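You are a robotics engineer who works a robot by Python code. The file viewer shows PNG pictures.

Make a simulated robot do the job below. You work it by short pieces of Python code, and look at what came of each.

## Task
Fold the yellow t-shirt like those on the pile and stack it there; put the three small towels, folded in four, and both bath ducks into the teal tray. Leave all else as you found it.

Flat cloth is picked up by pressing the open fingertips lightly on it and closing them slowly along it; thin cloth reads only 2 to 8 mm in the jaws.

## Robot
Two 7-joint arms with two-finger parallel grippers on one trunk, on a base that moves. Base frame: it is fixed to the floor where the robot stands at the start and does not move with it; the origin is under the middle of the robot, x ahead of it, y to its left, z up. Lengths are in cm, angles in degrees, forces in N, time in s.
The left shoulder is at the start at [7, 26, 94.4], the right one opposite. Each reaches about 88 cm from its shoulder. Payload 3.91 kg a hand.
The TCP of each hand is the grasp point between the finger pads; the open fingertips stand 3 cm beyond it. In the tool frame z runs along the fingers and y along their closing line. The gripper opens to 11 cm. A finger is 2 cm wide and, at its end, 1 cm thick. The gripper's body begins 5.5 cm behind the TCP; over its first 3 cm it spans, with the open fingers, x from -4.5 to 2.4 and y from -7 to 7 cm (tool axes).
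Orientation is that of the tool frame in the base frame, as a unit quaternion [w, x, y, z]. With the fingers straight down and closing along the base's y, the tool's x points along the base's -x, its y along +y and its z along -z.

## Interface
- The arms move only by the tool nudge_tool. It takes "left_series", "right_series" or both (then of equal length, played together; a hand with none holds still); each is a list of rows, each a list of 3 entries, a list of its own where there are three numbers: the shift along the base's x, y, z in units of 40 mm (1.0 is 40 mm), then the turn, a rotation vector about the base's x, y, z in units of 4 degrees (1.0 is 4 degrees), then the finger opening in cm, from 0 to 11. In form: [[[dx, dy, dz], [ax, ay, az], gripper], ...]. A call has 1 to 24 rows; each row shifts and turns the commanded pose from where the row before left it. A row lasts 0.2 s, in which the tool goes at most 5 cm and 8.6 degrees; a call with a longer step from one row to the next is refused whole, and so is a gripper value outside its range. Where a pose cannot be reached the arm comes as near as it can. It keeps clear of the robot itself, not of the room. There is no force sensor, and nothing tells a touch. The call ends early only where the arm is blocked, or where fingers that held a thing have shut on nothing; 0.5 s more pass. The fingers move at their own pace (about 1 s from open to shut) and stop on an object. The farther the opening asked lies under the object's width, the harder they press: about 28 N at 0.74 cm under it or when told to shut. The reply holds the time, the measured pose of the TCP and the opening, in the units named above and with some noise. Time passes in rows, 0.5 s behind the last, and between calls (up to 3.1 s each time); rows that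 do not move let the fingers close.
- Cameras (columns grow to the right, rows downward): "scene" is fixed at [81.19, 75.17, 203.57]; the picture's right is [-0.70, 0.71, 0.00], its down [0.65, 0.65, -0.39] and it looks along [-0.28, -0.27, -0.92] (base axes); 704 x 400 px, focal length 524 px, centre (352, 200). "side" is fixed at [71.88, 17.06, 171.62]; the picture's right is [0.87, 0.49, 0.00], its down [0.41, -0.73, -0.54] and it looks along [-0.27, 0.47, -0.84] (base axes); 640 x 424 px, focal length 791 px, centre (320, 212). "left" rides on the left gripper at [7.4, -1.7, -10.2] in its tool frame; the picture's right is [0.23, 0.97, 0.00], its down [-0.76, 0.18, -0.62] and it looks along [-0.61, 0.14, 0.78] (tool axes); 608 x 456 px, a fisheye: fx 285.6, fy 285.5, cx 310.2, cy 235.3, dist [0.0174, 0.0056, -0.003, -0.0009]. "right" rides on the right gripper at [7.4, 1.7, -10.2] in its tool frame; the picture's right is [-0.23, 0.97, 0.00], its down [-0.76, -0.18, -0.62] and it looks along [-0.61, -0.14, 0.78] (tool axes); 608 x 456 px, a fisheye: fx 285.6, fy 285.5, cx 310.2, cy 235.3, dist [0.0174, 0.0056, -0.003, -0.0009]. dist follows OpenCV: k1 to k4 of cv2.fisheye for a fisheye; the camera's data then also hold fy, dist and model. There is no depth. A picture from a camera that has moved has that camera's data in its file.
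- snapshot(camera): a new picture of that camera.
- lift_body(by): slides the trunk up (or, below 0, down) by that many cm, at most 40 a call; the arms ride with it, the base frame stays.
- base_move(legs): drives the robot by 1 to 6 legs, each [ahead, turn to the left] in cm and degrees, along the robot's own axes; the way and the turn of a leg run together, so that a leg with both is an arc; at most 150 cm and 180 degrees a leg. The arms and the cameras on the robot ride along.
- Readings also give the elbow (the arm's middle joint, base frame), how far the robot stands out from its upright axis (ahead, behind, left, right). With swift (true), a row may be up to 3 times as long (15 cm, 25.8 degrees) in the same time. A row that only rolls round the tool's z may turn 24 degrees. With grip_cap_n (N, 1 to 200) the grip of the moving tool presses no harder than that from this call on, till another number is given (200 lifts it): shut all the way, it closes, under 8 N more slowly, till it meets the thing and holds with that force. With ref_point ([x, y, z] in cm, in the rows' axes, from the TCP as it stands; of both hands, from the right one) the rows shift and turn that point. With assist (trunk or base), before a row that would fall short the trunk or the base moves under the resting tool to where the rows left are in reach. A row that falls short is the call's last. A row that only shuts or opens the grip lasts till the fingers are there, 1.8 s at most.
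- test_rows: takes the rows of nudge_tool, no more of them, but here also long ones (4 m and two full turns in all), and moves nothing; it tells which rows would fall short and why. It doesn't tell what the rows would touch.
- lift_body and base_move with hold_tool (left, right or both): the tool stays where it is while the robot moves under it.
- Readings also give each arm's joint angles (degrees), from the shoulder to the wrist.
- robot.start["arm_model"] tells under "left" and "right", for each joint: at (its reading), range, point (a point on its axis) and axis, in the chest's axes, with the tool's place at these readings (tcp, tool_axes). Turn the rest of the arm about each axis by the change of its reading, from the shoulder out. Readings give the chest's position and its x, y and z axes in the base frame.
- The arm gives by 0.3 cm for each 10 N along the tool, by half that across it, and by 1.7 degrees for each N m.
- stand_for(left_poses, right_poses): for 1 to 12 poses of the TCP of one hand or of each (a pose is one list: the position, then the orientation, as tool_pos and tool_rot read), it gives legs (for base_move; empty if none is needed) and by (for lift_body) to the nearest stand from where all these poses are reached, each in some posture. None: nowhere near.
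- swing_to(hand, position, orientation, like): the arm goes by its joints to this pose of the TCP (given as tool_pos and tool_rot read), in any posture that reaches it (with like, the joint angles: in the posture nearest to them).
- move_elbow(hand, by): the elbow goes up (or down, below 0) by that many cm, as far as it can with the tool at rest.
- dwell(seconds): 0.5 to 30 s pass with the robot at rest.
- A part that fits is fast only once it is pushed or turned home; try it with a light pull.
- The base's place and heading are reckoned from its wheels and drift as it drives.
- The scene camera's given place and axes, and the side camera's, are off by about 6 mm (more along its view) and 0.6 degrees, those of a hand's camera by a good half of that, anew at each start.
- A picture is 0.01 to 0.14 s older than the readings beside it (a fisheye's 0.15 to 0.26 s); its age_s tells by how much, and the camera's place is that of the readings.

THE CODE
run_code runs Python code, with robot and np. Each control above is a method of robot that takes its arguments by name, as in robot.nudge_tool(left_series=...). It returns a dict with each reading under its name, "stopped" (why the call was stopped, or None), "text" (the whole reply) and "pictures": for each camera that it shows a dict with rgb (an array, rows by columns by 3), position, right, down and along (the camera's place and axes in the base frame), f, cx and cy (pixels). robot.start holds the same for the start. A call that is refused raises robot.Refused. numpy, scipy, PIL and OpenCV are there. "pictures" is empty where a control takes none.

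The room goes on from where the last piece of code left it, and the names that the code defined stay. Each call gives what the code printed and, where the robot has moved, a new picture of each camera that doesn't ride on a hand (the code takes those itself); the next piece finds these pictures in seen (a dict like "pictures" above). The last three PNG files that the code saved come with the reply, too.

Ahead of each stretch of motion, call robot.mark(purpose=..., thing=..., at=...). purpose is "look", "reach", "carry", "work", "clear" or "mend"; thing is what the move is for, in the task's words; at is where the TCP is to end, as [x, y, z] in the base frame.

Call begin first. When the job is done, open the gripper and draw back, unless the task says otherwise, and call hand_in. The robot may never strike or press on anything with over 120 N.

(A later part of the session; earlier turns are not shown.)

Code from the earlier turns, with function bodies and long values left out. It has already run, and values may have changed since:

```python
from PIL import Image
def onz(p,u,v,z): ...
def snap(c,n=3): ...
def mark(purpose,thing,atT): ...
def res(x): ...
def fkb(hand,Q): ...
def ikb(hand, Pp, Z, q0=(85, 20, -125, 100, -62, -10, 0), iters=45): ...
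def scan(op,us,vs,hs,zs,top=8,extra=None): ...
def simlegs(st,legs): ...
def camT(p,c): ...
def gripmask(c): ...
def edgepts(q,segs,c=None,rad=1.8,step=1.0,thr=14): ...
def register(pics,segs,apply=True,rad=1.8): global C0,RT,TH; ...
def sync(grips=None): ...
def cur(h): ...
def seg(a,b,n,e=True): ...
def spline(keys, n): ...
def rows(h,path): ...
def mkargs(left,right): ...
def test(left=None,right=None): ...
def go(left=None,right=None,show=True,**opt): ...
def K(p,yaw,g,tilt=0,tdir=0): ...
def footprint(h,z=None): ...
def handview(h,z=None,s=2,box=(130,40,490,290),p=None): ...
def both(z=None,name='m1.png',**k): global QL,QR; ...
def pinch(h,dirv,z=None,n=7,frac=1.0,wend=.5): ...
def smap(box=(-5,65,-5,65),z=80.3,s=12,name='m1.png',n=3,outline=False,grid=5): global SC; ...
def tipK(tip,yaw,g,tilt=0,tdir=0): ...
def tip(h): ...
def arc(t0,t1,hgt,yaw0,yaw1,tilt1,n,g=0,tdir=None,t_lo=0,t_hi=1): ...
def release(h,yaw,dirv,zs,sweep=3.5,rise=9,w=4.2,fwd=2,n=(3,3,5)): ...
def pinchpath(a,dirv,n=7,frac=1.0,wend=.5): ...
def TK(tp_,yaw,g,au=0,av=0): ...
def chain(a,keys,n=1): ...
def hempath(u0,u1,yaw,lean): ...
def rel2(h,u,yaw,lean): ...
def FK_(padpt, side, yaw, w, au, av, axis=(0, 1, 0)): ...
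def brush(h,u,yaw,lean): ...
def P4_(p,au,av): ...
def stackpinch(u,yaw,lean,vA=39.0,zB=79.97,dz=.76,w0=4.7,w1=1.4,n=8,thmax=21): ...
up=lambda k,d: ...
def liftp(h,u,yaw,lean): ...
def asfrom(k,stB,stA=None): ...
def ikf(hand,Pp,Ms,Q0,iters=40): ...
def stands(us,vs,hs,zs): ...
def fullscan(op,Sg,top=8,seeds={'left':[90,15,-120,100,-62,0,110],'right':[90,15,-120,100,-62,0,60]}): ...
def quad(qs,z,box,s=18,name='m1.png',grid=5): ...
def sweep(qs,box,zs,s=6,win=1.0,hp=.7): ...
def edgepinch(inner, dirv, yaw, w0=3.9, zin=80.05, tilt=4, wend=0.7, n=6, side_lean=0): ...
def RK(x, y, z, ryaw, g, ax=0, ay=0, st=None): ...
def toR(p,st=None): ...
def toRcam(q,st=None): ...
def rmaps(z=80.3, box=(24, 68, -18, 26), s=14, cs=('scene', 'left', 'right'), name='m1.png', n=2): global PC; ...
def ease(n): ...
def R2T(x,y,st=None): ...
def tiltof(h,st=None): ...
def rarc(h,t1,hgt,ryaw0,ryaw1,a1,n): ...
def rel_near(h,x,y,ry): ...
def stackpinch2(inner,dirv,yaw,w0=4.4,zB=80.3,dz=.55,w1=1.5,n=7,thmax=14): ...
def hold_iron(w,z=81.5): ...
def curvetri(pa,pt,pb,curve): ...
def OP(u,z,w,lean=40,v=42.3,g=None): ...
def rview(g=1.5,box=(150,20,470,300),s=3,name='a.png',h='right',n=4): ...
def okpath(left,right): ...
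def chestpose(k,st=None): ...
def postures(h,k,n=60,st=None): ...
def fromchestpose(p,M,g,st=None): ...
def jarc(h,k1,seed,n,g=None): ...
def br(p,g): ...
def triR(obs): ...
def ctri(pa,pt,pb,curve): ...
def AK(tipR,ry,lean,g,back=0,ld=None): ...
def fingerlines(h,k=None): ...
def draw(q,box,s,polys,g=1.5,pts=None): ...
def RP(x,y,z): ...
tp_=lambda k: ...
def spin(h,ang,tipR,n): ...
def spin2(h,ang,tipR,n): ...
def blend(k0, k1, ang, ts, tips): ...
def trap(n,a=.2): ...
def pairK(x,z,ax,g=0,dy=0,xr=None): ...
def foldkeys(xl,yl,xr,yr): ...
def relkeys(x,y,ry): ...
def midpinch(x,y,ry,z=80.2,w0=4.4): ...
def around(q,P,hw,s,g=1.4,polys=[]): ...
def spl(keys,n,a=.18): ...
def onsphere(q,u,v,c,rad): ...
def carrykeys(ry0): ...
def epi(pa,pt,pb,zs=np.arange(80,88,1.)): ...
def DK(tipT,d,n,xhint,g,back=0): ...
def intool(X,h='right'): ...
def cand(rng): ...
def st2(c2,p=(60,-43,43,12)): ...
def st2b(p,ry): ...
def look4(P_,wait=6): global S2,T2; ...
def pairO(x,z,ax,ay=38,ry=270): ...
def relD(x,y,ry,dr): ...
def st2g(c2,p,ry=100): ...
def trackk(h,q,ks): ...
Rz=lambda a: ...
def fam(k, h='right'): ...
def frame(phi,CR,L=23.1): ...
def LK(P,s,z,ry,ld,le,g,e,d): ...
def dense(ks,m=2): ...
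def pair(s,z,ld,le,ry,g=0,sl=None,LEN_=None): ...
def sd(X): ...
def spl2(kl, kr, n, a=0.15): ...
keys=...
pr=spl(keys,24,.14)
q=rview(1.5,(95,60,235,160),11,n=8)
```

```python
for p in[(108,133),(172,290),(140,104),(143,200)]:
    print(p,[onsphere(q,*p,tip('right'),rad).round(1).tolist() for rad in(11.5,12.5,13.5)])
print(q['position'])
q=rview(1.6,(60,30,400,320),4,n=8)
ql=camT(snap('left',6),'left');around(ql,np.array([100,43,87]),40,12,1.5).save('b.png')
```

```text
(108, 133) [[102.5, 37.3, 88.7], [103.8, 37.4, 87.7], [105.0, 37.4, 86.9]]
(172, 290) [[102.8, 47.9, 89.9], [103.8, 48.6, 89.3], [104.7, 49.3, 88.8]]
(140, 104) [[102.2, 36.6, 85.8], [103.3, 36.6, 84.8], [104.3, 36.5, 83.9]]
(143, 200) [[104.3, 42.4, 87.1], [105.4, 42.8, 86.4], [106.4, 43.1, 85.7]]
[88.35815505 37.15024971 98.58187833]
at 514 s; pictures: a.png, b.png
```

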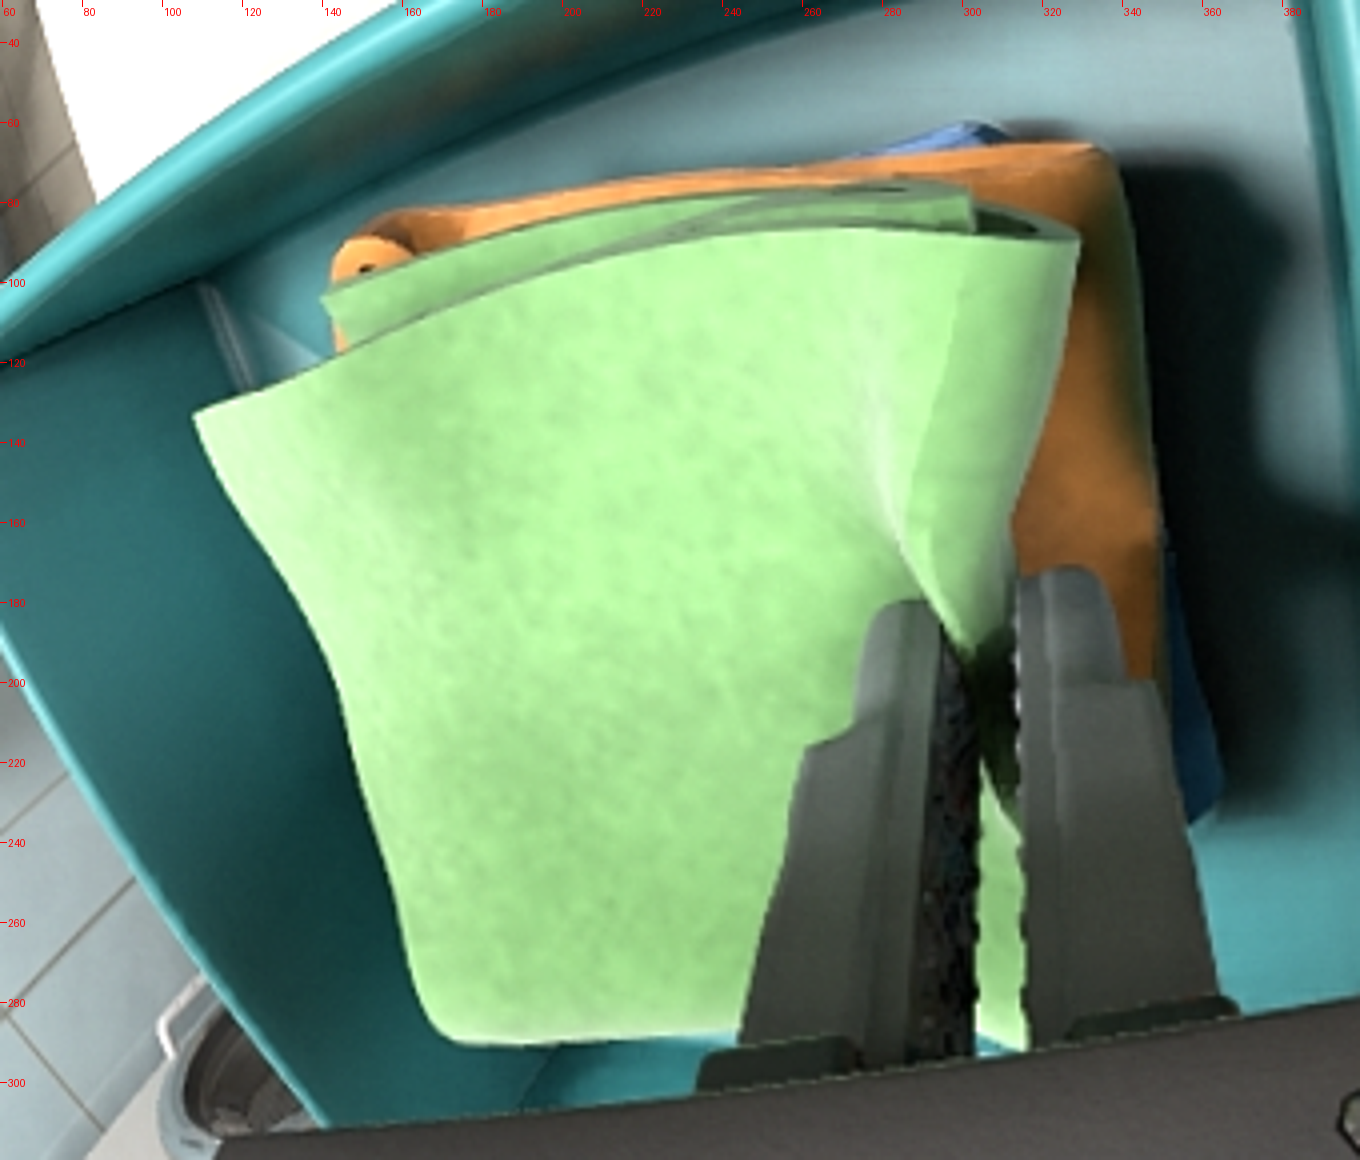

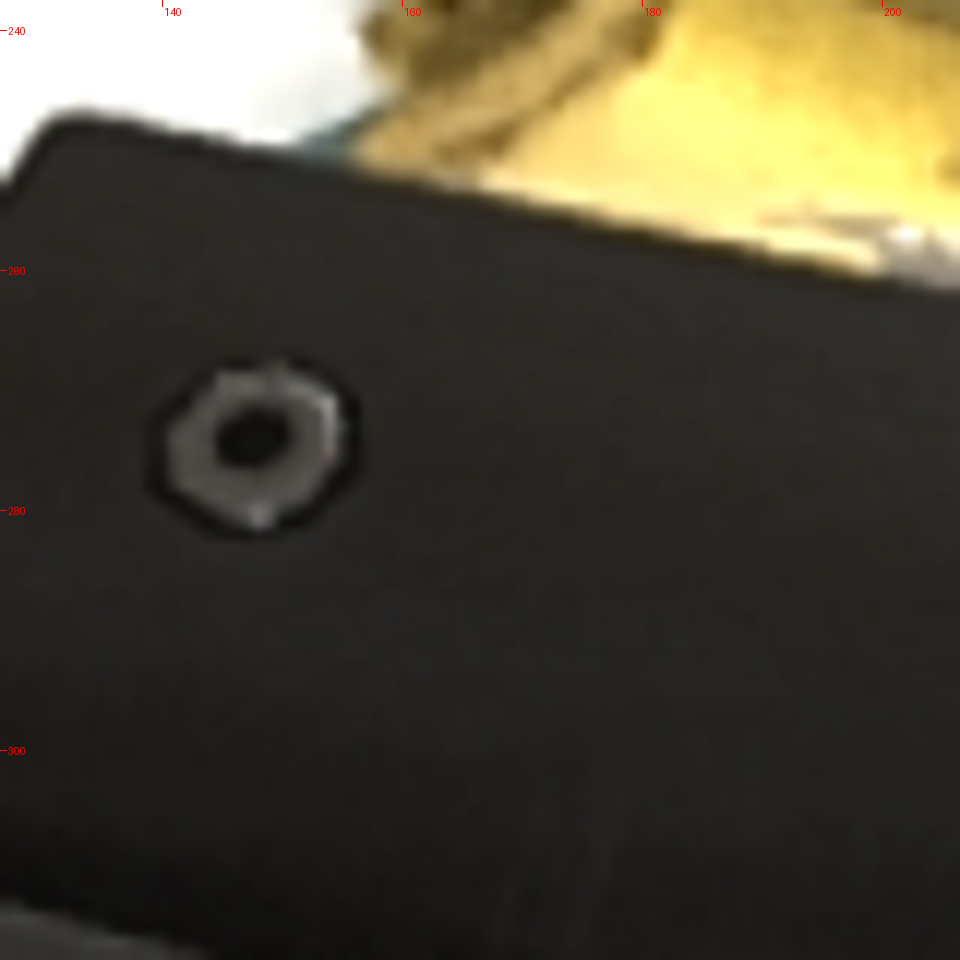

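```python
pr=spl([cur('right'),TK((95,43.3,86.9),90,0,22,-3),TK((97,43.3,87.3),90,0,28,-3)],9,.3)
ok=okpath(None,pr);print(ok)
if ok=='OK':
    mark('mend','corner of the orange towel under the green towel',pr[-1][0]);go(None,pr)
    q=rview(1.5,(60,10,420,320),4,n=6)
```

```text
OK
left [13.65 14.94 99.64] yaw 38.3 z [ 0.35  0.33 -0.88] w 2.94 [97, 64, -116, 127, -43, -6, 77]
right [95.57 43.43 90.01] yaw 89.3 z [ 0.47 -0.05 -0.88] w 0.73 [89, 52, -127, 83, -76, -11, 142]
t 516.5 base [ 54.7 -16.9] 108.9 chest z 129.83 out [56.0, 28.0, 66.0, 62.0] stopped None
   right meas-cmd [-0.02 -0.02  0.07] rot [0.1 0.1 0.1]
at 516 s; pictures: scene, side, a.png
```

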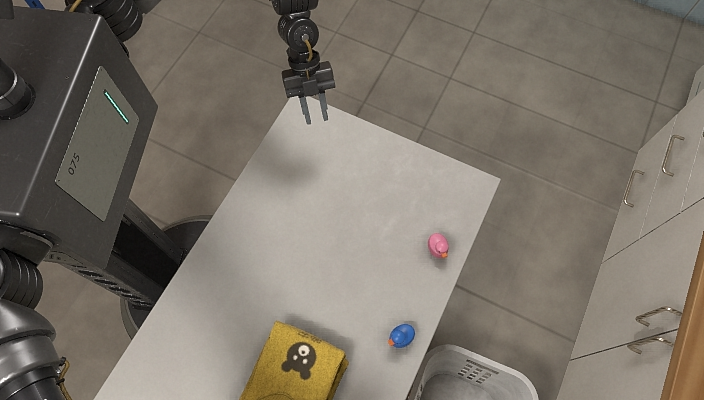

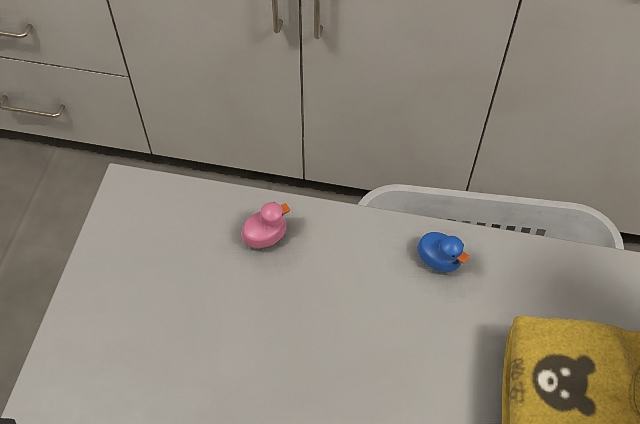

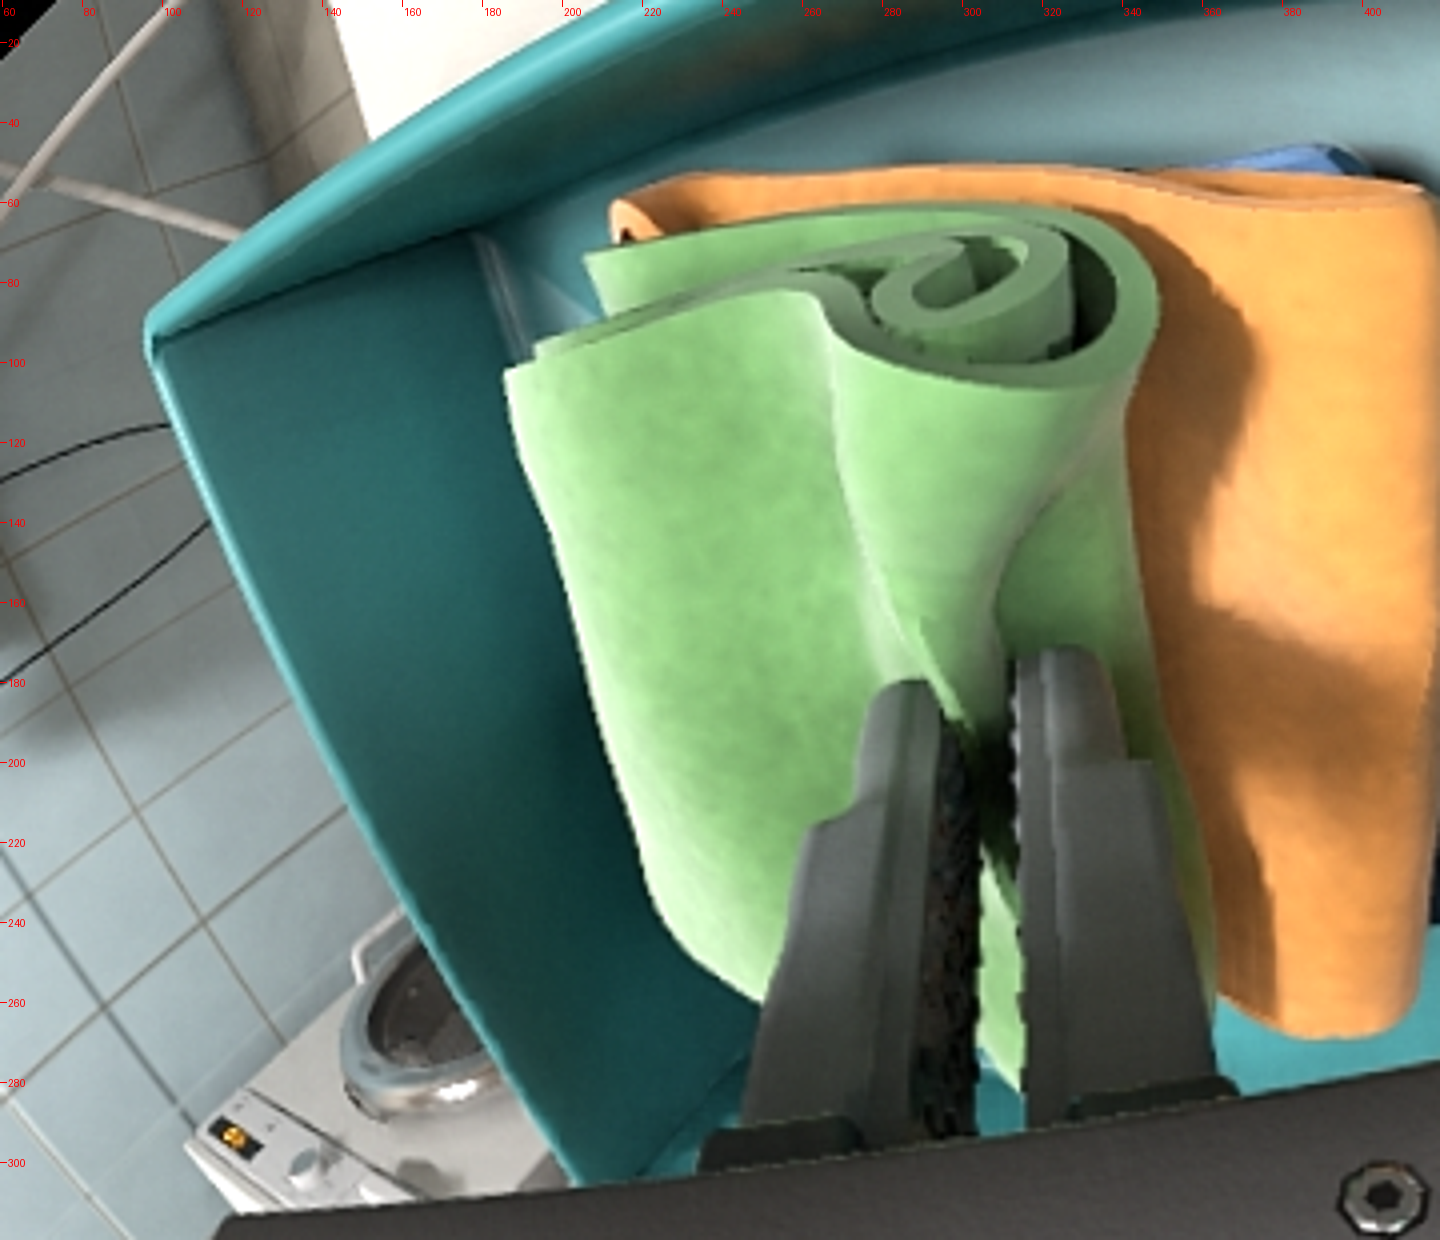

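```python
q=rview(1.6,(170,30,290,120),12,n=10)
for z in(84,85,86,87,88):
    print(z,[onz(q,*p,z)[:2].round(1).tolist() for p in[(213,60),(232,53),(206,73),(186,102),(225,238),(410,57),(400,268)]])
print(q['position'])
```

```text
84 [[104.2, 35.7], [102.4, 35.7], [105.2, 36.3], [108.4, 37.8], [110.6, 51.3], [92.1, 37.8], [93.5, 51.1]]
85 [[103.1, 35.8], [101.5, 35.8], [104.1, 36.4], [107.1, 37.8], [109.1, 50.3], [91.9, 37.8], [93.2, 50.1]]
86 [[102.1, 35.9], [100.6, 35.9], [103.0, 36.4], [105.7, 37.7], [107.6, 49.3], [91.8, 37.7], [92.9, 49.1]]
87 [[101.1, 36.0], [99.7, 36.0], [101.9, 36.5], [104.4, 37.7], [106.1, 48.3], [91.6, 37.7], [92.6, 48.1]]
88 [[100.0, 36.1], [98.7, 36.1], [100.7, 36.6], [103.0, 37.6], [104.6, 47.3], [91.4, 37.6], [92.4, 47.1]]
[89.60552581 37.13558452 97.96678782]
at 516 s; pictures: a.png
```

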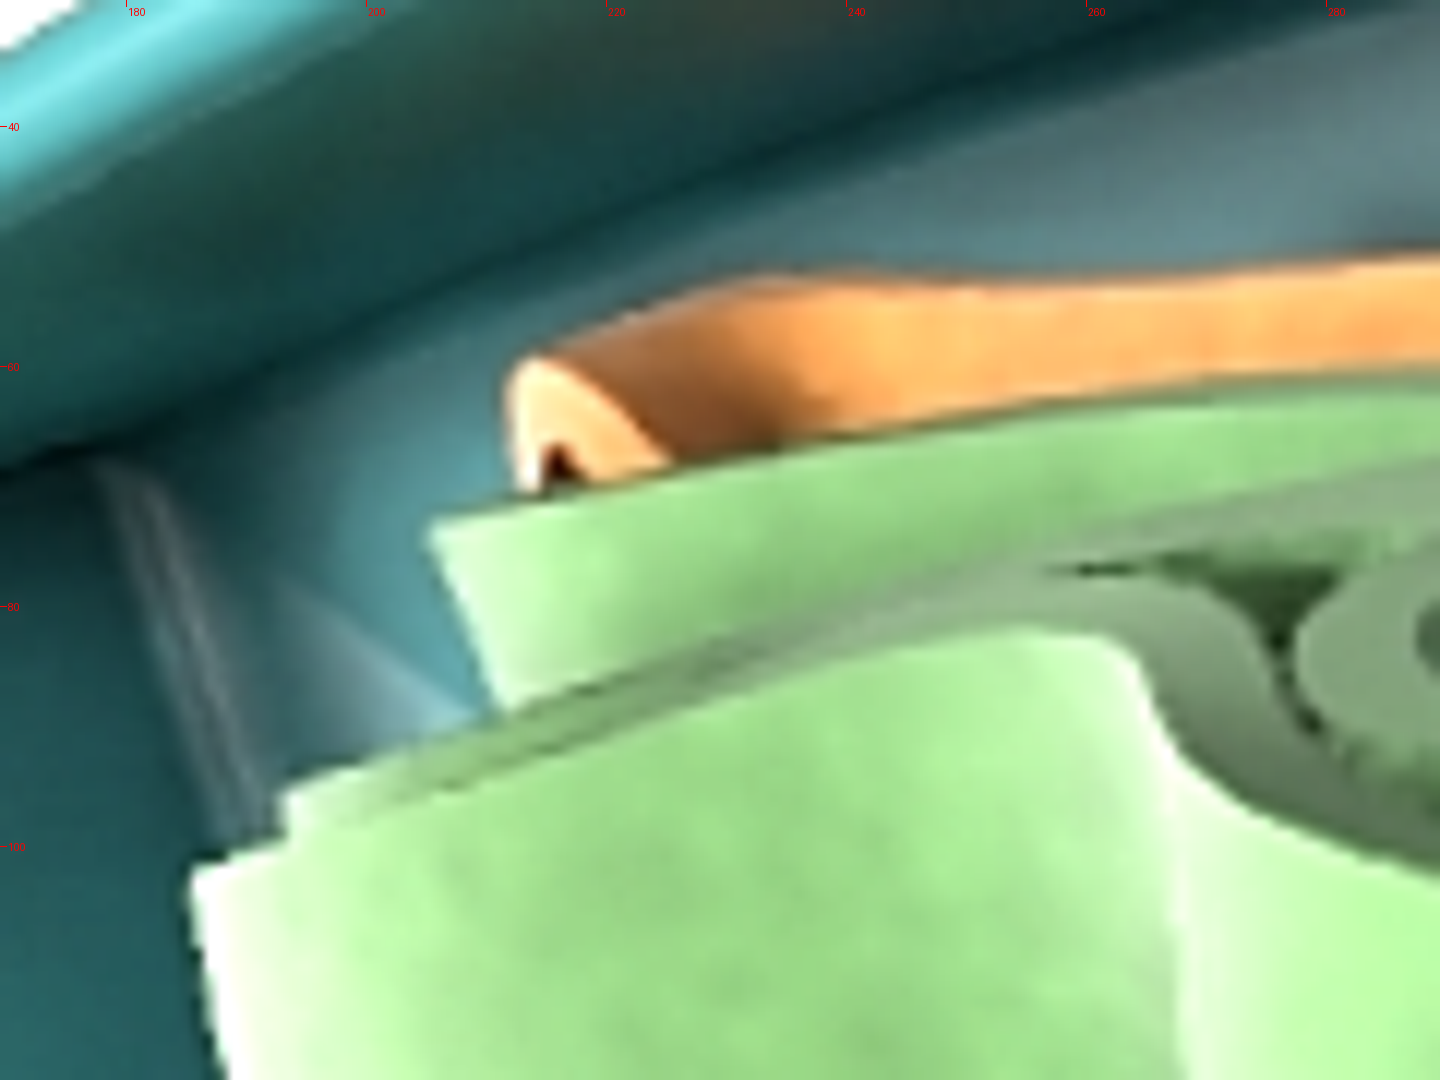

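```python
pr=spl([cur('right'),TK((99.5,43.3,90.5),90,0,26,-3),TK((102.3,43.3,93),90,0,23,-4),TK((105,43.3,94),90,0,22,-4)],11,.3)
ok=okpath(None,pr);print(ok)
if ok=='OK':
    mark('mend','corner of the orange towel under the green towel',pr[-1][0]);go(None,pr)
    for i in range(4): snap('side',1)
    q=rview(1.5,(150,0,470,260),5,n=6)
```

```text
OK
left [13.67 14.94 99.64] yaw 38.3 z [ 0.35  0.33 -0.88] w 2.94 [97, 64, -116, 126, -43, -6, 77]
right [103.97  43.51  96.81] yaw 89.2 z [ 0.38 -0.07 -0.92] w 0.73 [101, 65, -128, 80, -79, -7, 124]
t 519.1 base [ 54.7 -16.9] 108.9 chest z 129.88 out [52.0, 28.0, 66.0, 70.0] stopped None
   right meas-cmd [0.09 0.01 0.04] rot [ 0.  -0.2  0. ]
at 519 s; pictures: scene, side, a.png
```

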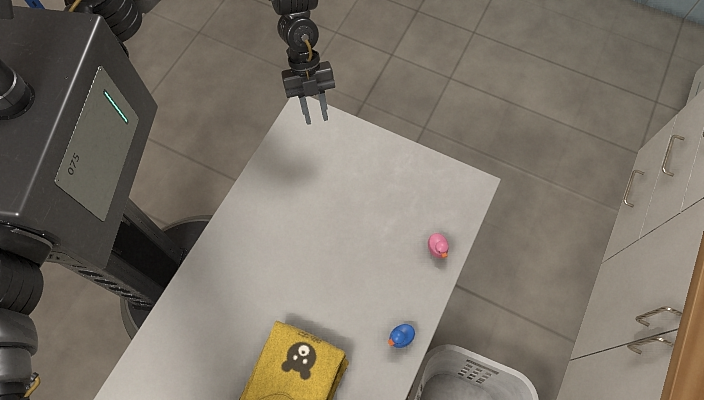

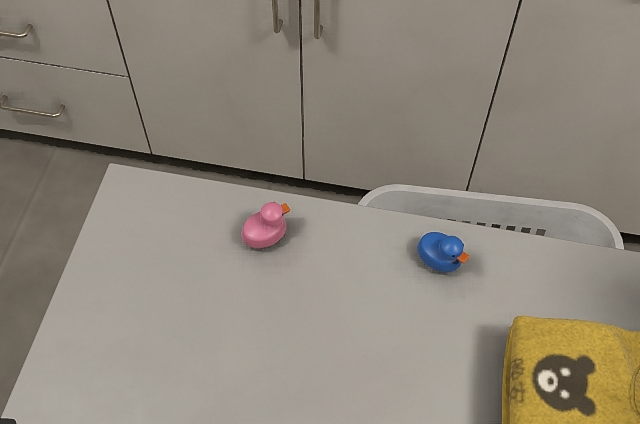

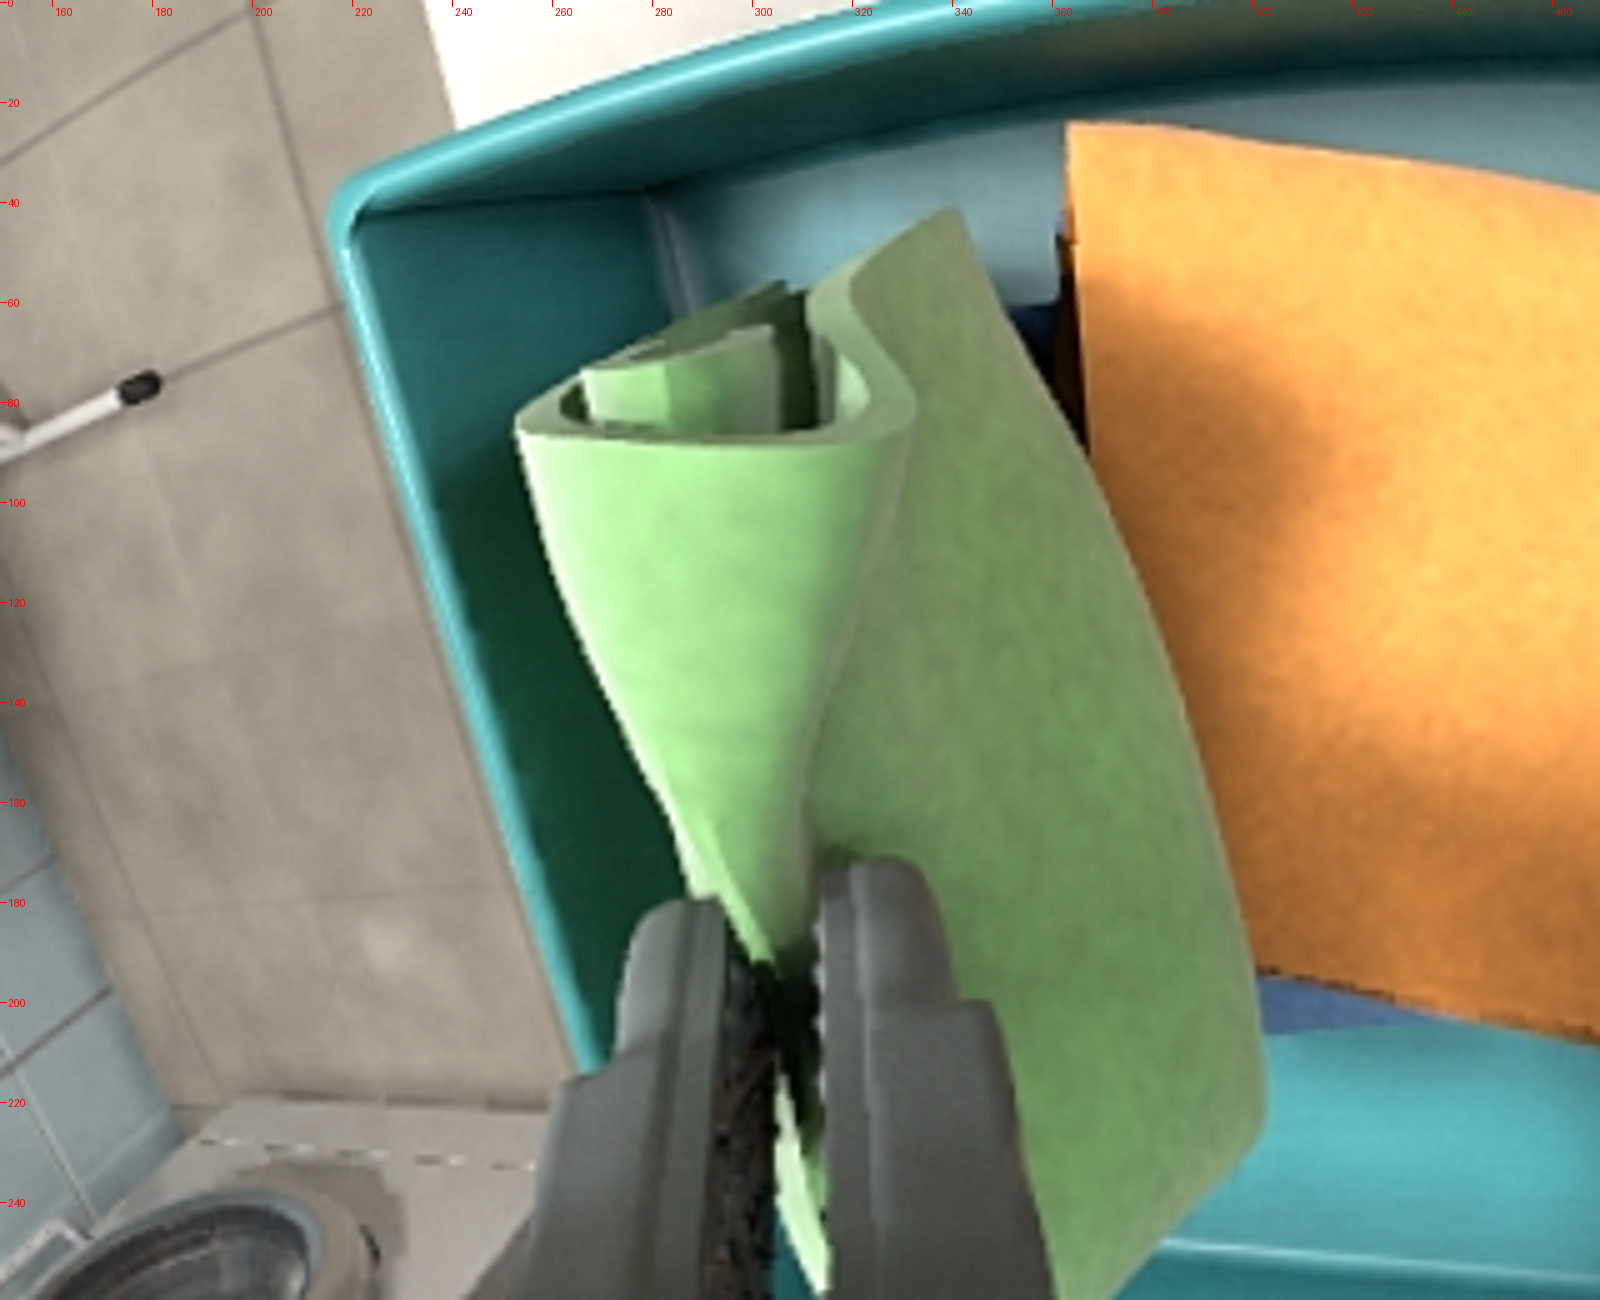

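```python
for p,rad in[((402,222),13.9),((402,222),13.2),((340,42),13.3),((367,90),12),((390,165),12.6)]:
    X=onsphere(q,*p,tip('right'),rad);print(p,X.round(1),(X-tip('right')).round(1))
for z in(83,84,85,86):
    print(z,[onz(q,*p,z)[:2].round(1).tolist() for p in[(363,25),(367,88),(401,194),(403,206),(352,61)]])
print(q['position'],tip('right'))
Image.fromarray(br(q,1.3)['rgb']).resize((1216,912)).save('a.png')
```

```text
(402, 222) [102.2  52.2  83.6] [ -2.8   8.9 -10.4]
(402, 222) [102.2  51.7  84.3] [-2.8  8.4 -9.7]
(340, 42) [105.7  36.3  82.7] [  0.7  -7.  -11.3]
(367, 90) [104.3  40.4  82.4] [ -0.7  -2.9 -11.6]
(390, 165) [103.3  47.2  82.1] [ -1.7   3.9 -11.9]
83 [[103.6, 35.3], [104.2, 40.2], [102.3, 49.6], [102.2, 50.8], [105.0, 37.9]]
84 [[103.4, 35.4], [103.9, 40.1], [102.2, 49.1], [102.0, 50.2], [104.7, 37.9]]
85 [[103.2, 35.5], [103.7, 39.9], [102.0, 48.5], [101.9, 49.6], [104.4, 37.9]]
86 [[103.0, 35.6], [103.4, 39.8], [101.8, 48.0], [101.7, 49.0], [104.1, 37.8]]
[ 98.78424585  37.38658321 105.44558921] [105.   43.3  94. ]
at 519 s; pictures: a.png
```

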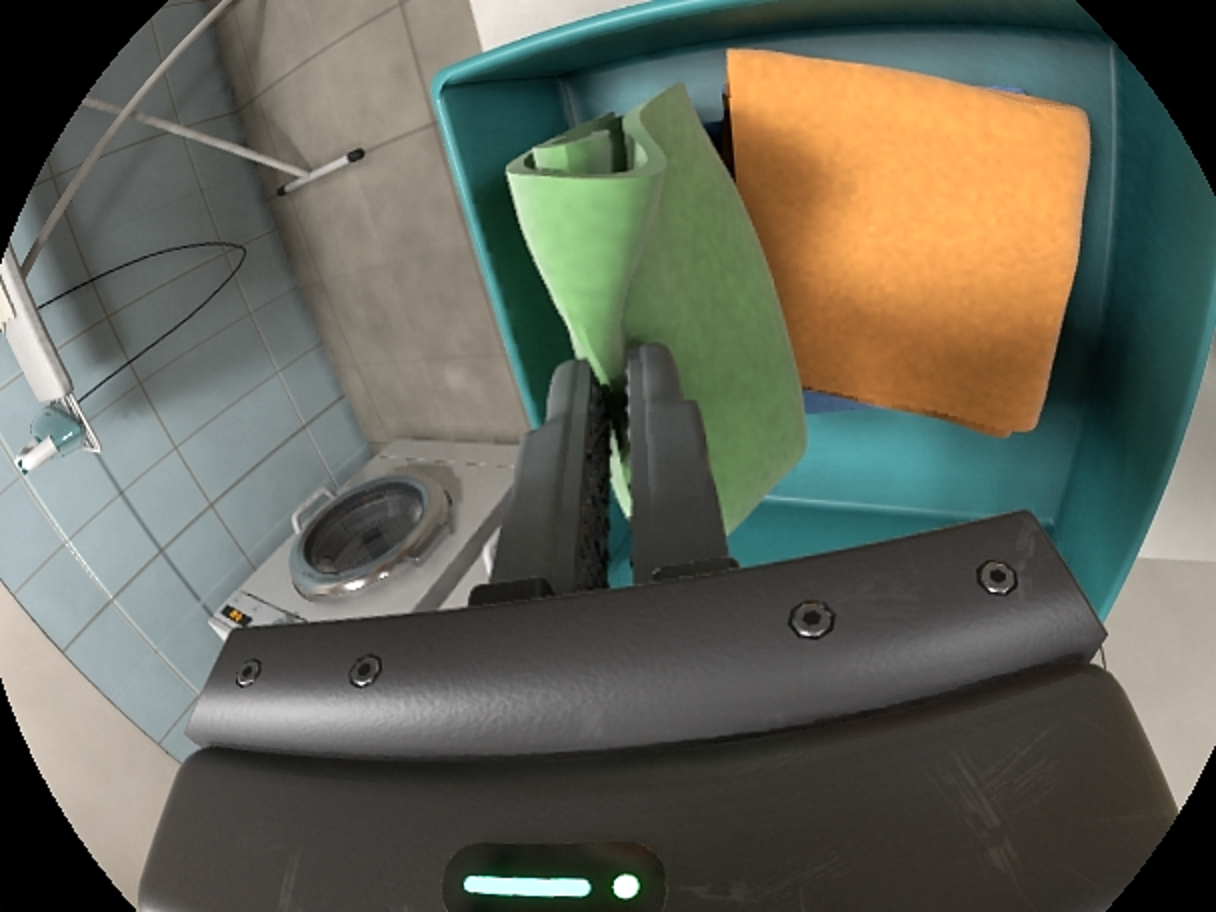

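```python
k1=TK((105,46.2,95.6),86,0,20,-18);k2=TK((102.4,46.2,95.5),86,0,20,-18)
rest=[TK((100.3,45,93.2),88,0,21,-12),TK((96.8,43.8,90.5),90,0,20,-6),TK((94.2,43.3,88),90,0,17,-3),TK((93.2,43.3,86.4),90,0,14,-3)]
pr=spl([cur('right'),k1,k2],10,.3)
test(None,pr);ok=okpath(None,pr+rest);print(ok)
if ok=='OK':
    mark('mend','green towel: open side over the orange corner',pr[-1][0]);go(None,pr)
    for i in range(4): snap('side',1)
    q=rview(1.5,(150,0,470,260),5,n=6)
```

```text
right_series 10 max step 1.1 cm 2.5 deg
every row is in reach
OK
left [13.67 14.93 99.65] yaw 38.3 z [ 0.35  0.33 -0.88] w 2.94 [97, 64, -116, 126, -43, -6, 77]
right [101.47  47.05  98.28] yaw 82.8 z [ 0.33 -0.3  -0.89] w 0.73 [96, 46, -136, 50, -85, 18, 112]
t 521.7 base [ 54.7 -16.9] 108.9 chest z 129.88 out [61.0, 28.0, 66.0, 70.0] stopped None
   right meas-cmd [ 0.08 -0.06  0.1 ] rot [ 0.   0.1 -0.1]
at 522 s; pictures: scene, side, a.png
```

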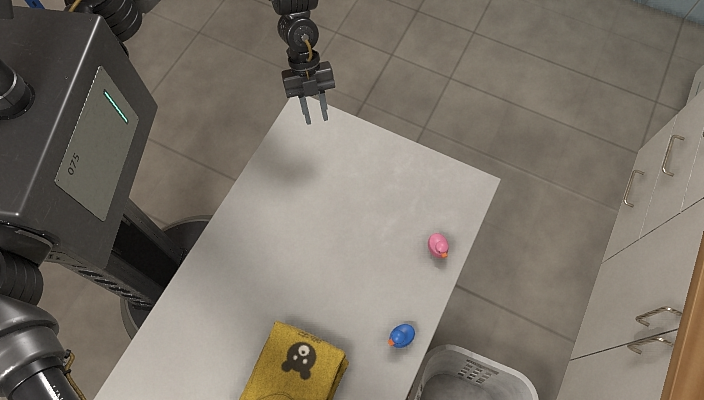

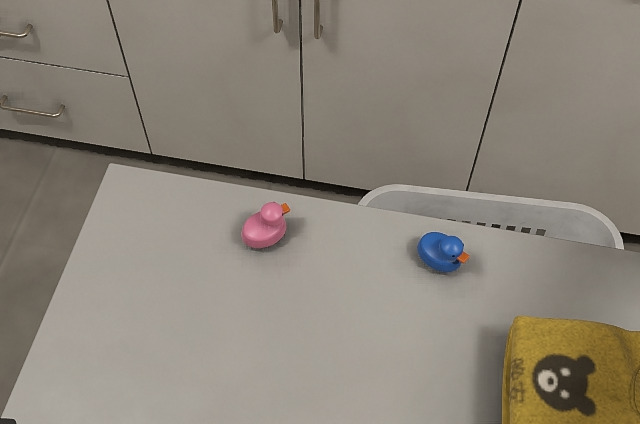

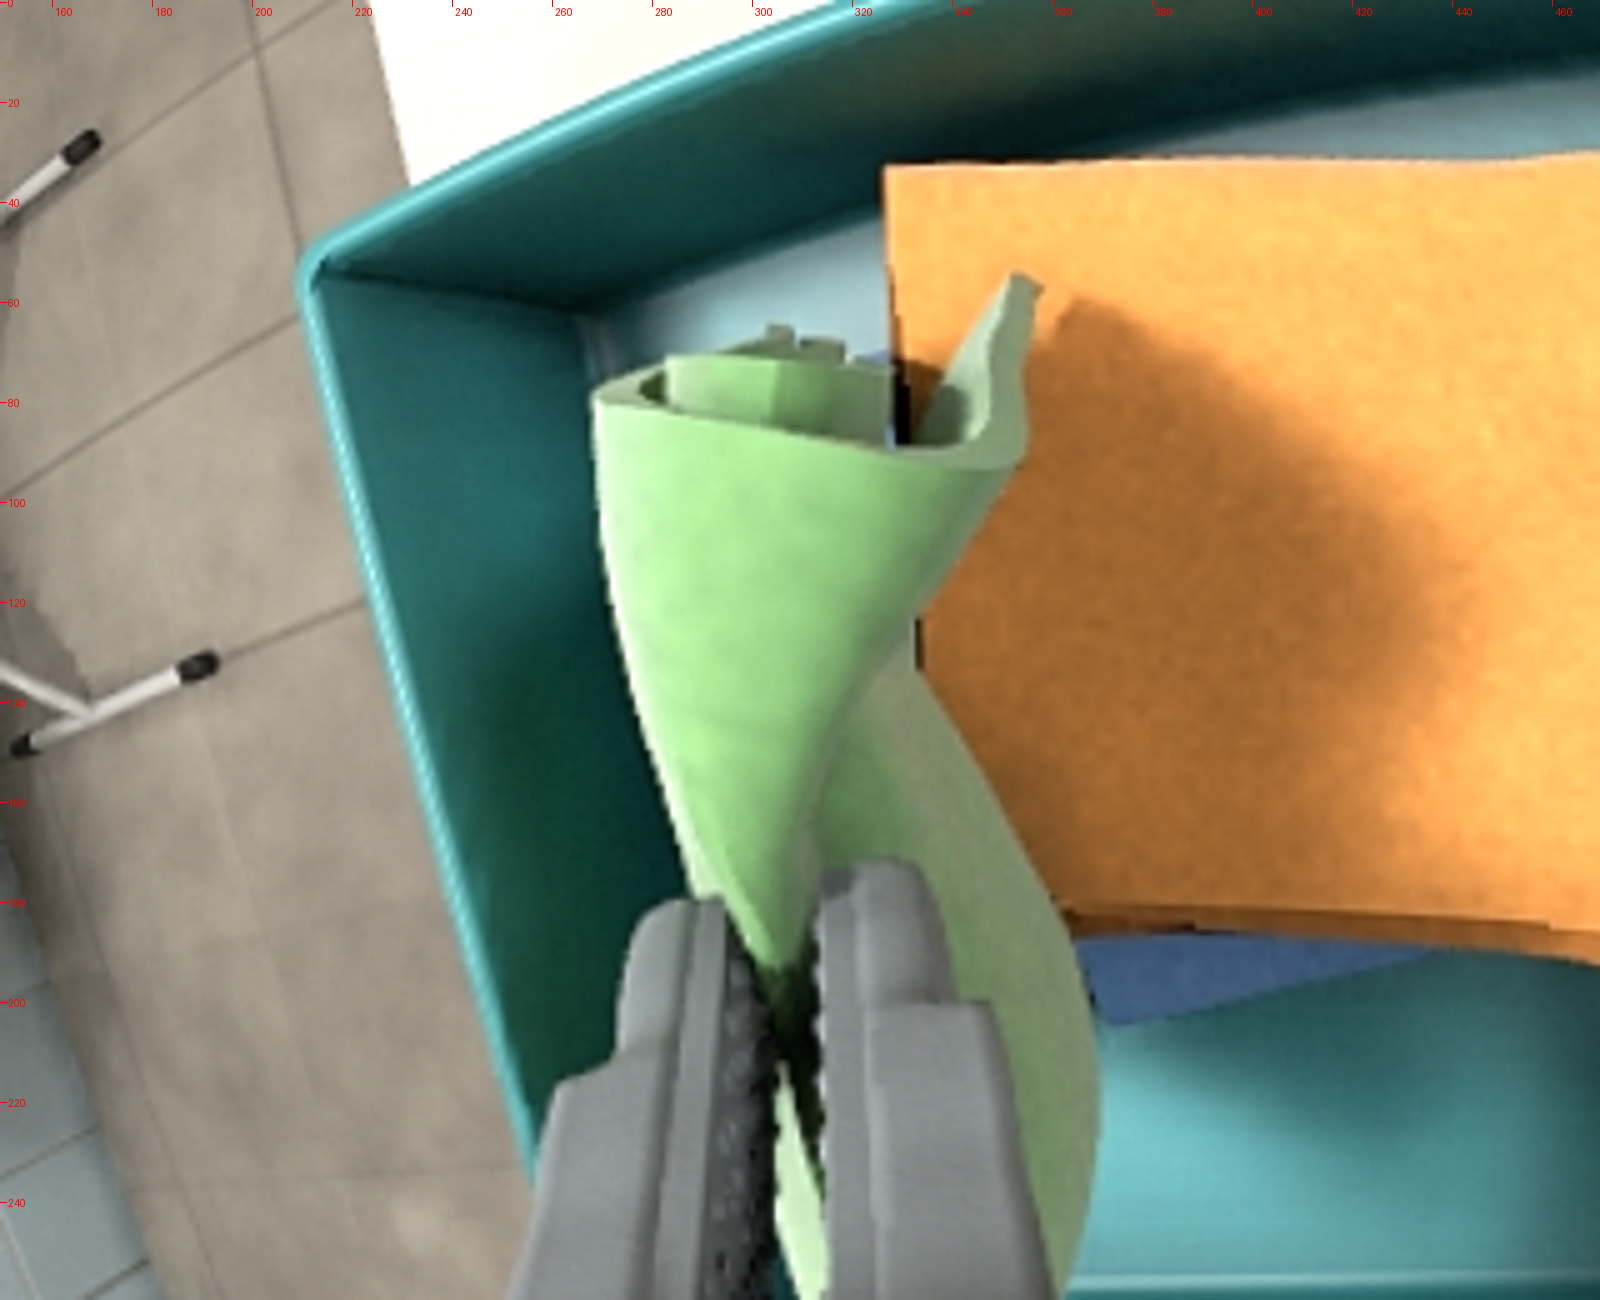

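```python
keys=[cur('right'),TK((103.5,45.7,94.4),87,0,20,-15),TK((101.2,44.8,93.2),88,0,22,-11),TK((97.3,43.8,90.6),90,0,23,-6),TK((94.5,43.3,88.1),90,0,22,-3),TK((93.3,43.3,86.5),90,0,20,-3)]
pr=spl(keys,16,.2)
ok=okpath(None,pr);print(ok)
if ok=='OK':
    mark('carry','green towel onto the stack in the tray',pr[-1][0]);go(None,pr)
    q=rview(1.5,(60,10,420,320),4,n=6)
```

```text
OK
left [13.65 14.92 99.6 ] yaw 38.4 z [ 0.34  0.33 -0.88] w 2.94 [97, 64, -117, 126, -43, -6, 77]
right [92.43 43.45 89.39] yaw 89.3 z [ 0.34 -0.05 -0.94] w 0.73 [92, 52, -130, 85, -70, -6, 143]
t 526.1 base [ 54.7 -16.9] 108.9 chest z 130.0 out [56.0, 28.0, 66.0, 62.0] stopped None
   right meas-cmd [0.16 0.   0.07] rot [ 0.   0.1 -0.2]
at 526 s; pictures: scene, side, a.png
```

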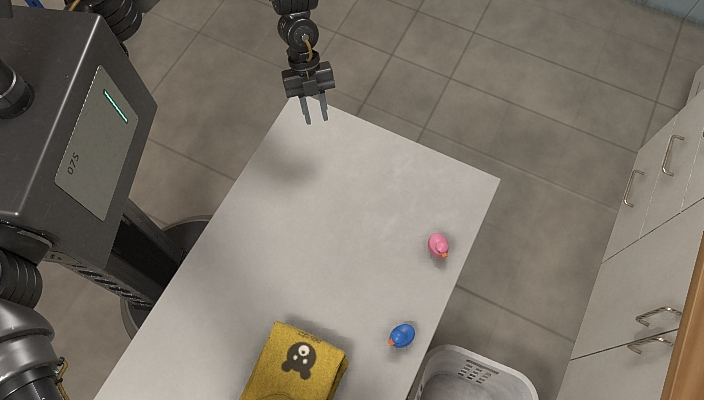

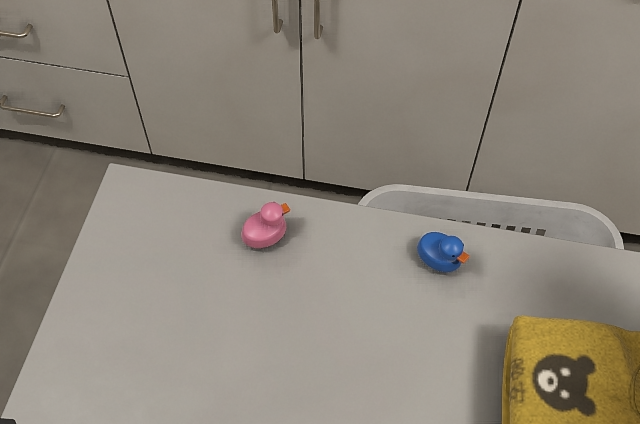

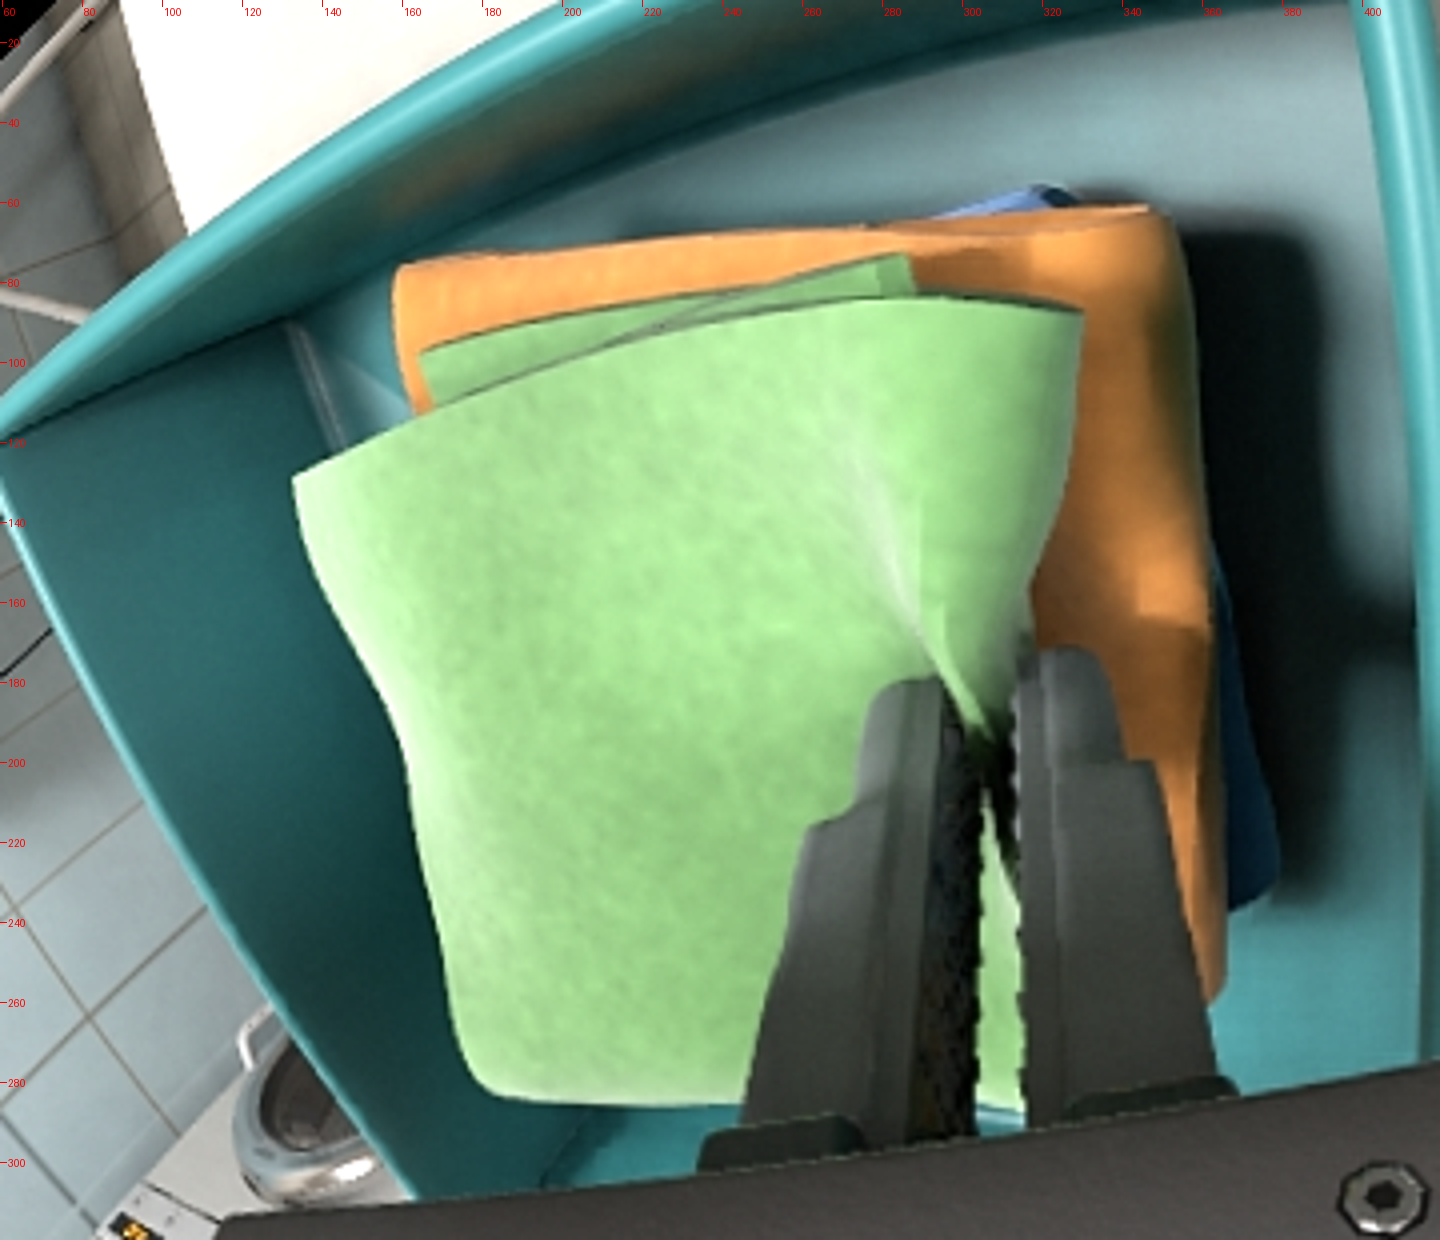

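```python
rel=[TK((93.2,43.3,86.55),90,1.8,19,-3),TK((92.8,43.3,86.8),90,2.6,16,-3),TK((92.4,43.3,87.5),90,2.8,13,-3),TK((92.3,43.3,89),90,2.8,10,-3)]
kup=TK((90,45,101),90,3.6,4,4)
pr=rel+spl([rel[-1],TK((92,43.5,94),90,3,7,0),kup],8,.25)
ok=okpath(None,pr);print(ok)
if ok=='OK':
    mark('clear','green towel',kup[0]);go(None,pr)
    qA=rview(1.4,(140,0,400,240),6,n=6)
```

```text
OK
left [13.67 14.95 99.66] yaw 38.3 z [ 0.35  0.33 -0.88] w 2.94 [97, 64, -116, 127, -43, -6, 77]
right [ 89.85  44.81 104.06] yaw 90.3 z [ 0.07  0.07 -1.  ] w 3.53 [112, 65, -121, 98, -78, 2, 140]
t 529.0 base [ 54.7 -16.9] 108.9 chest z 129.88 out [52.0, 28.0, 66.0, 67.0] stopped None
   right meas-cmd [0.06 0.02 0.07] rot [-0.1 -0.   0.2]
at 529 s; pictures: scene, side, a.png
```

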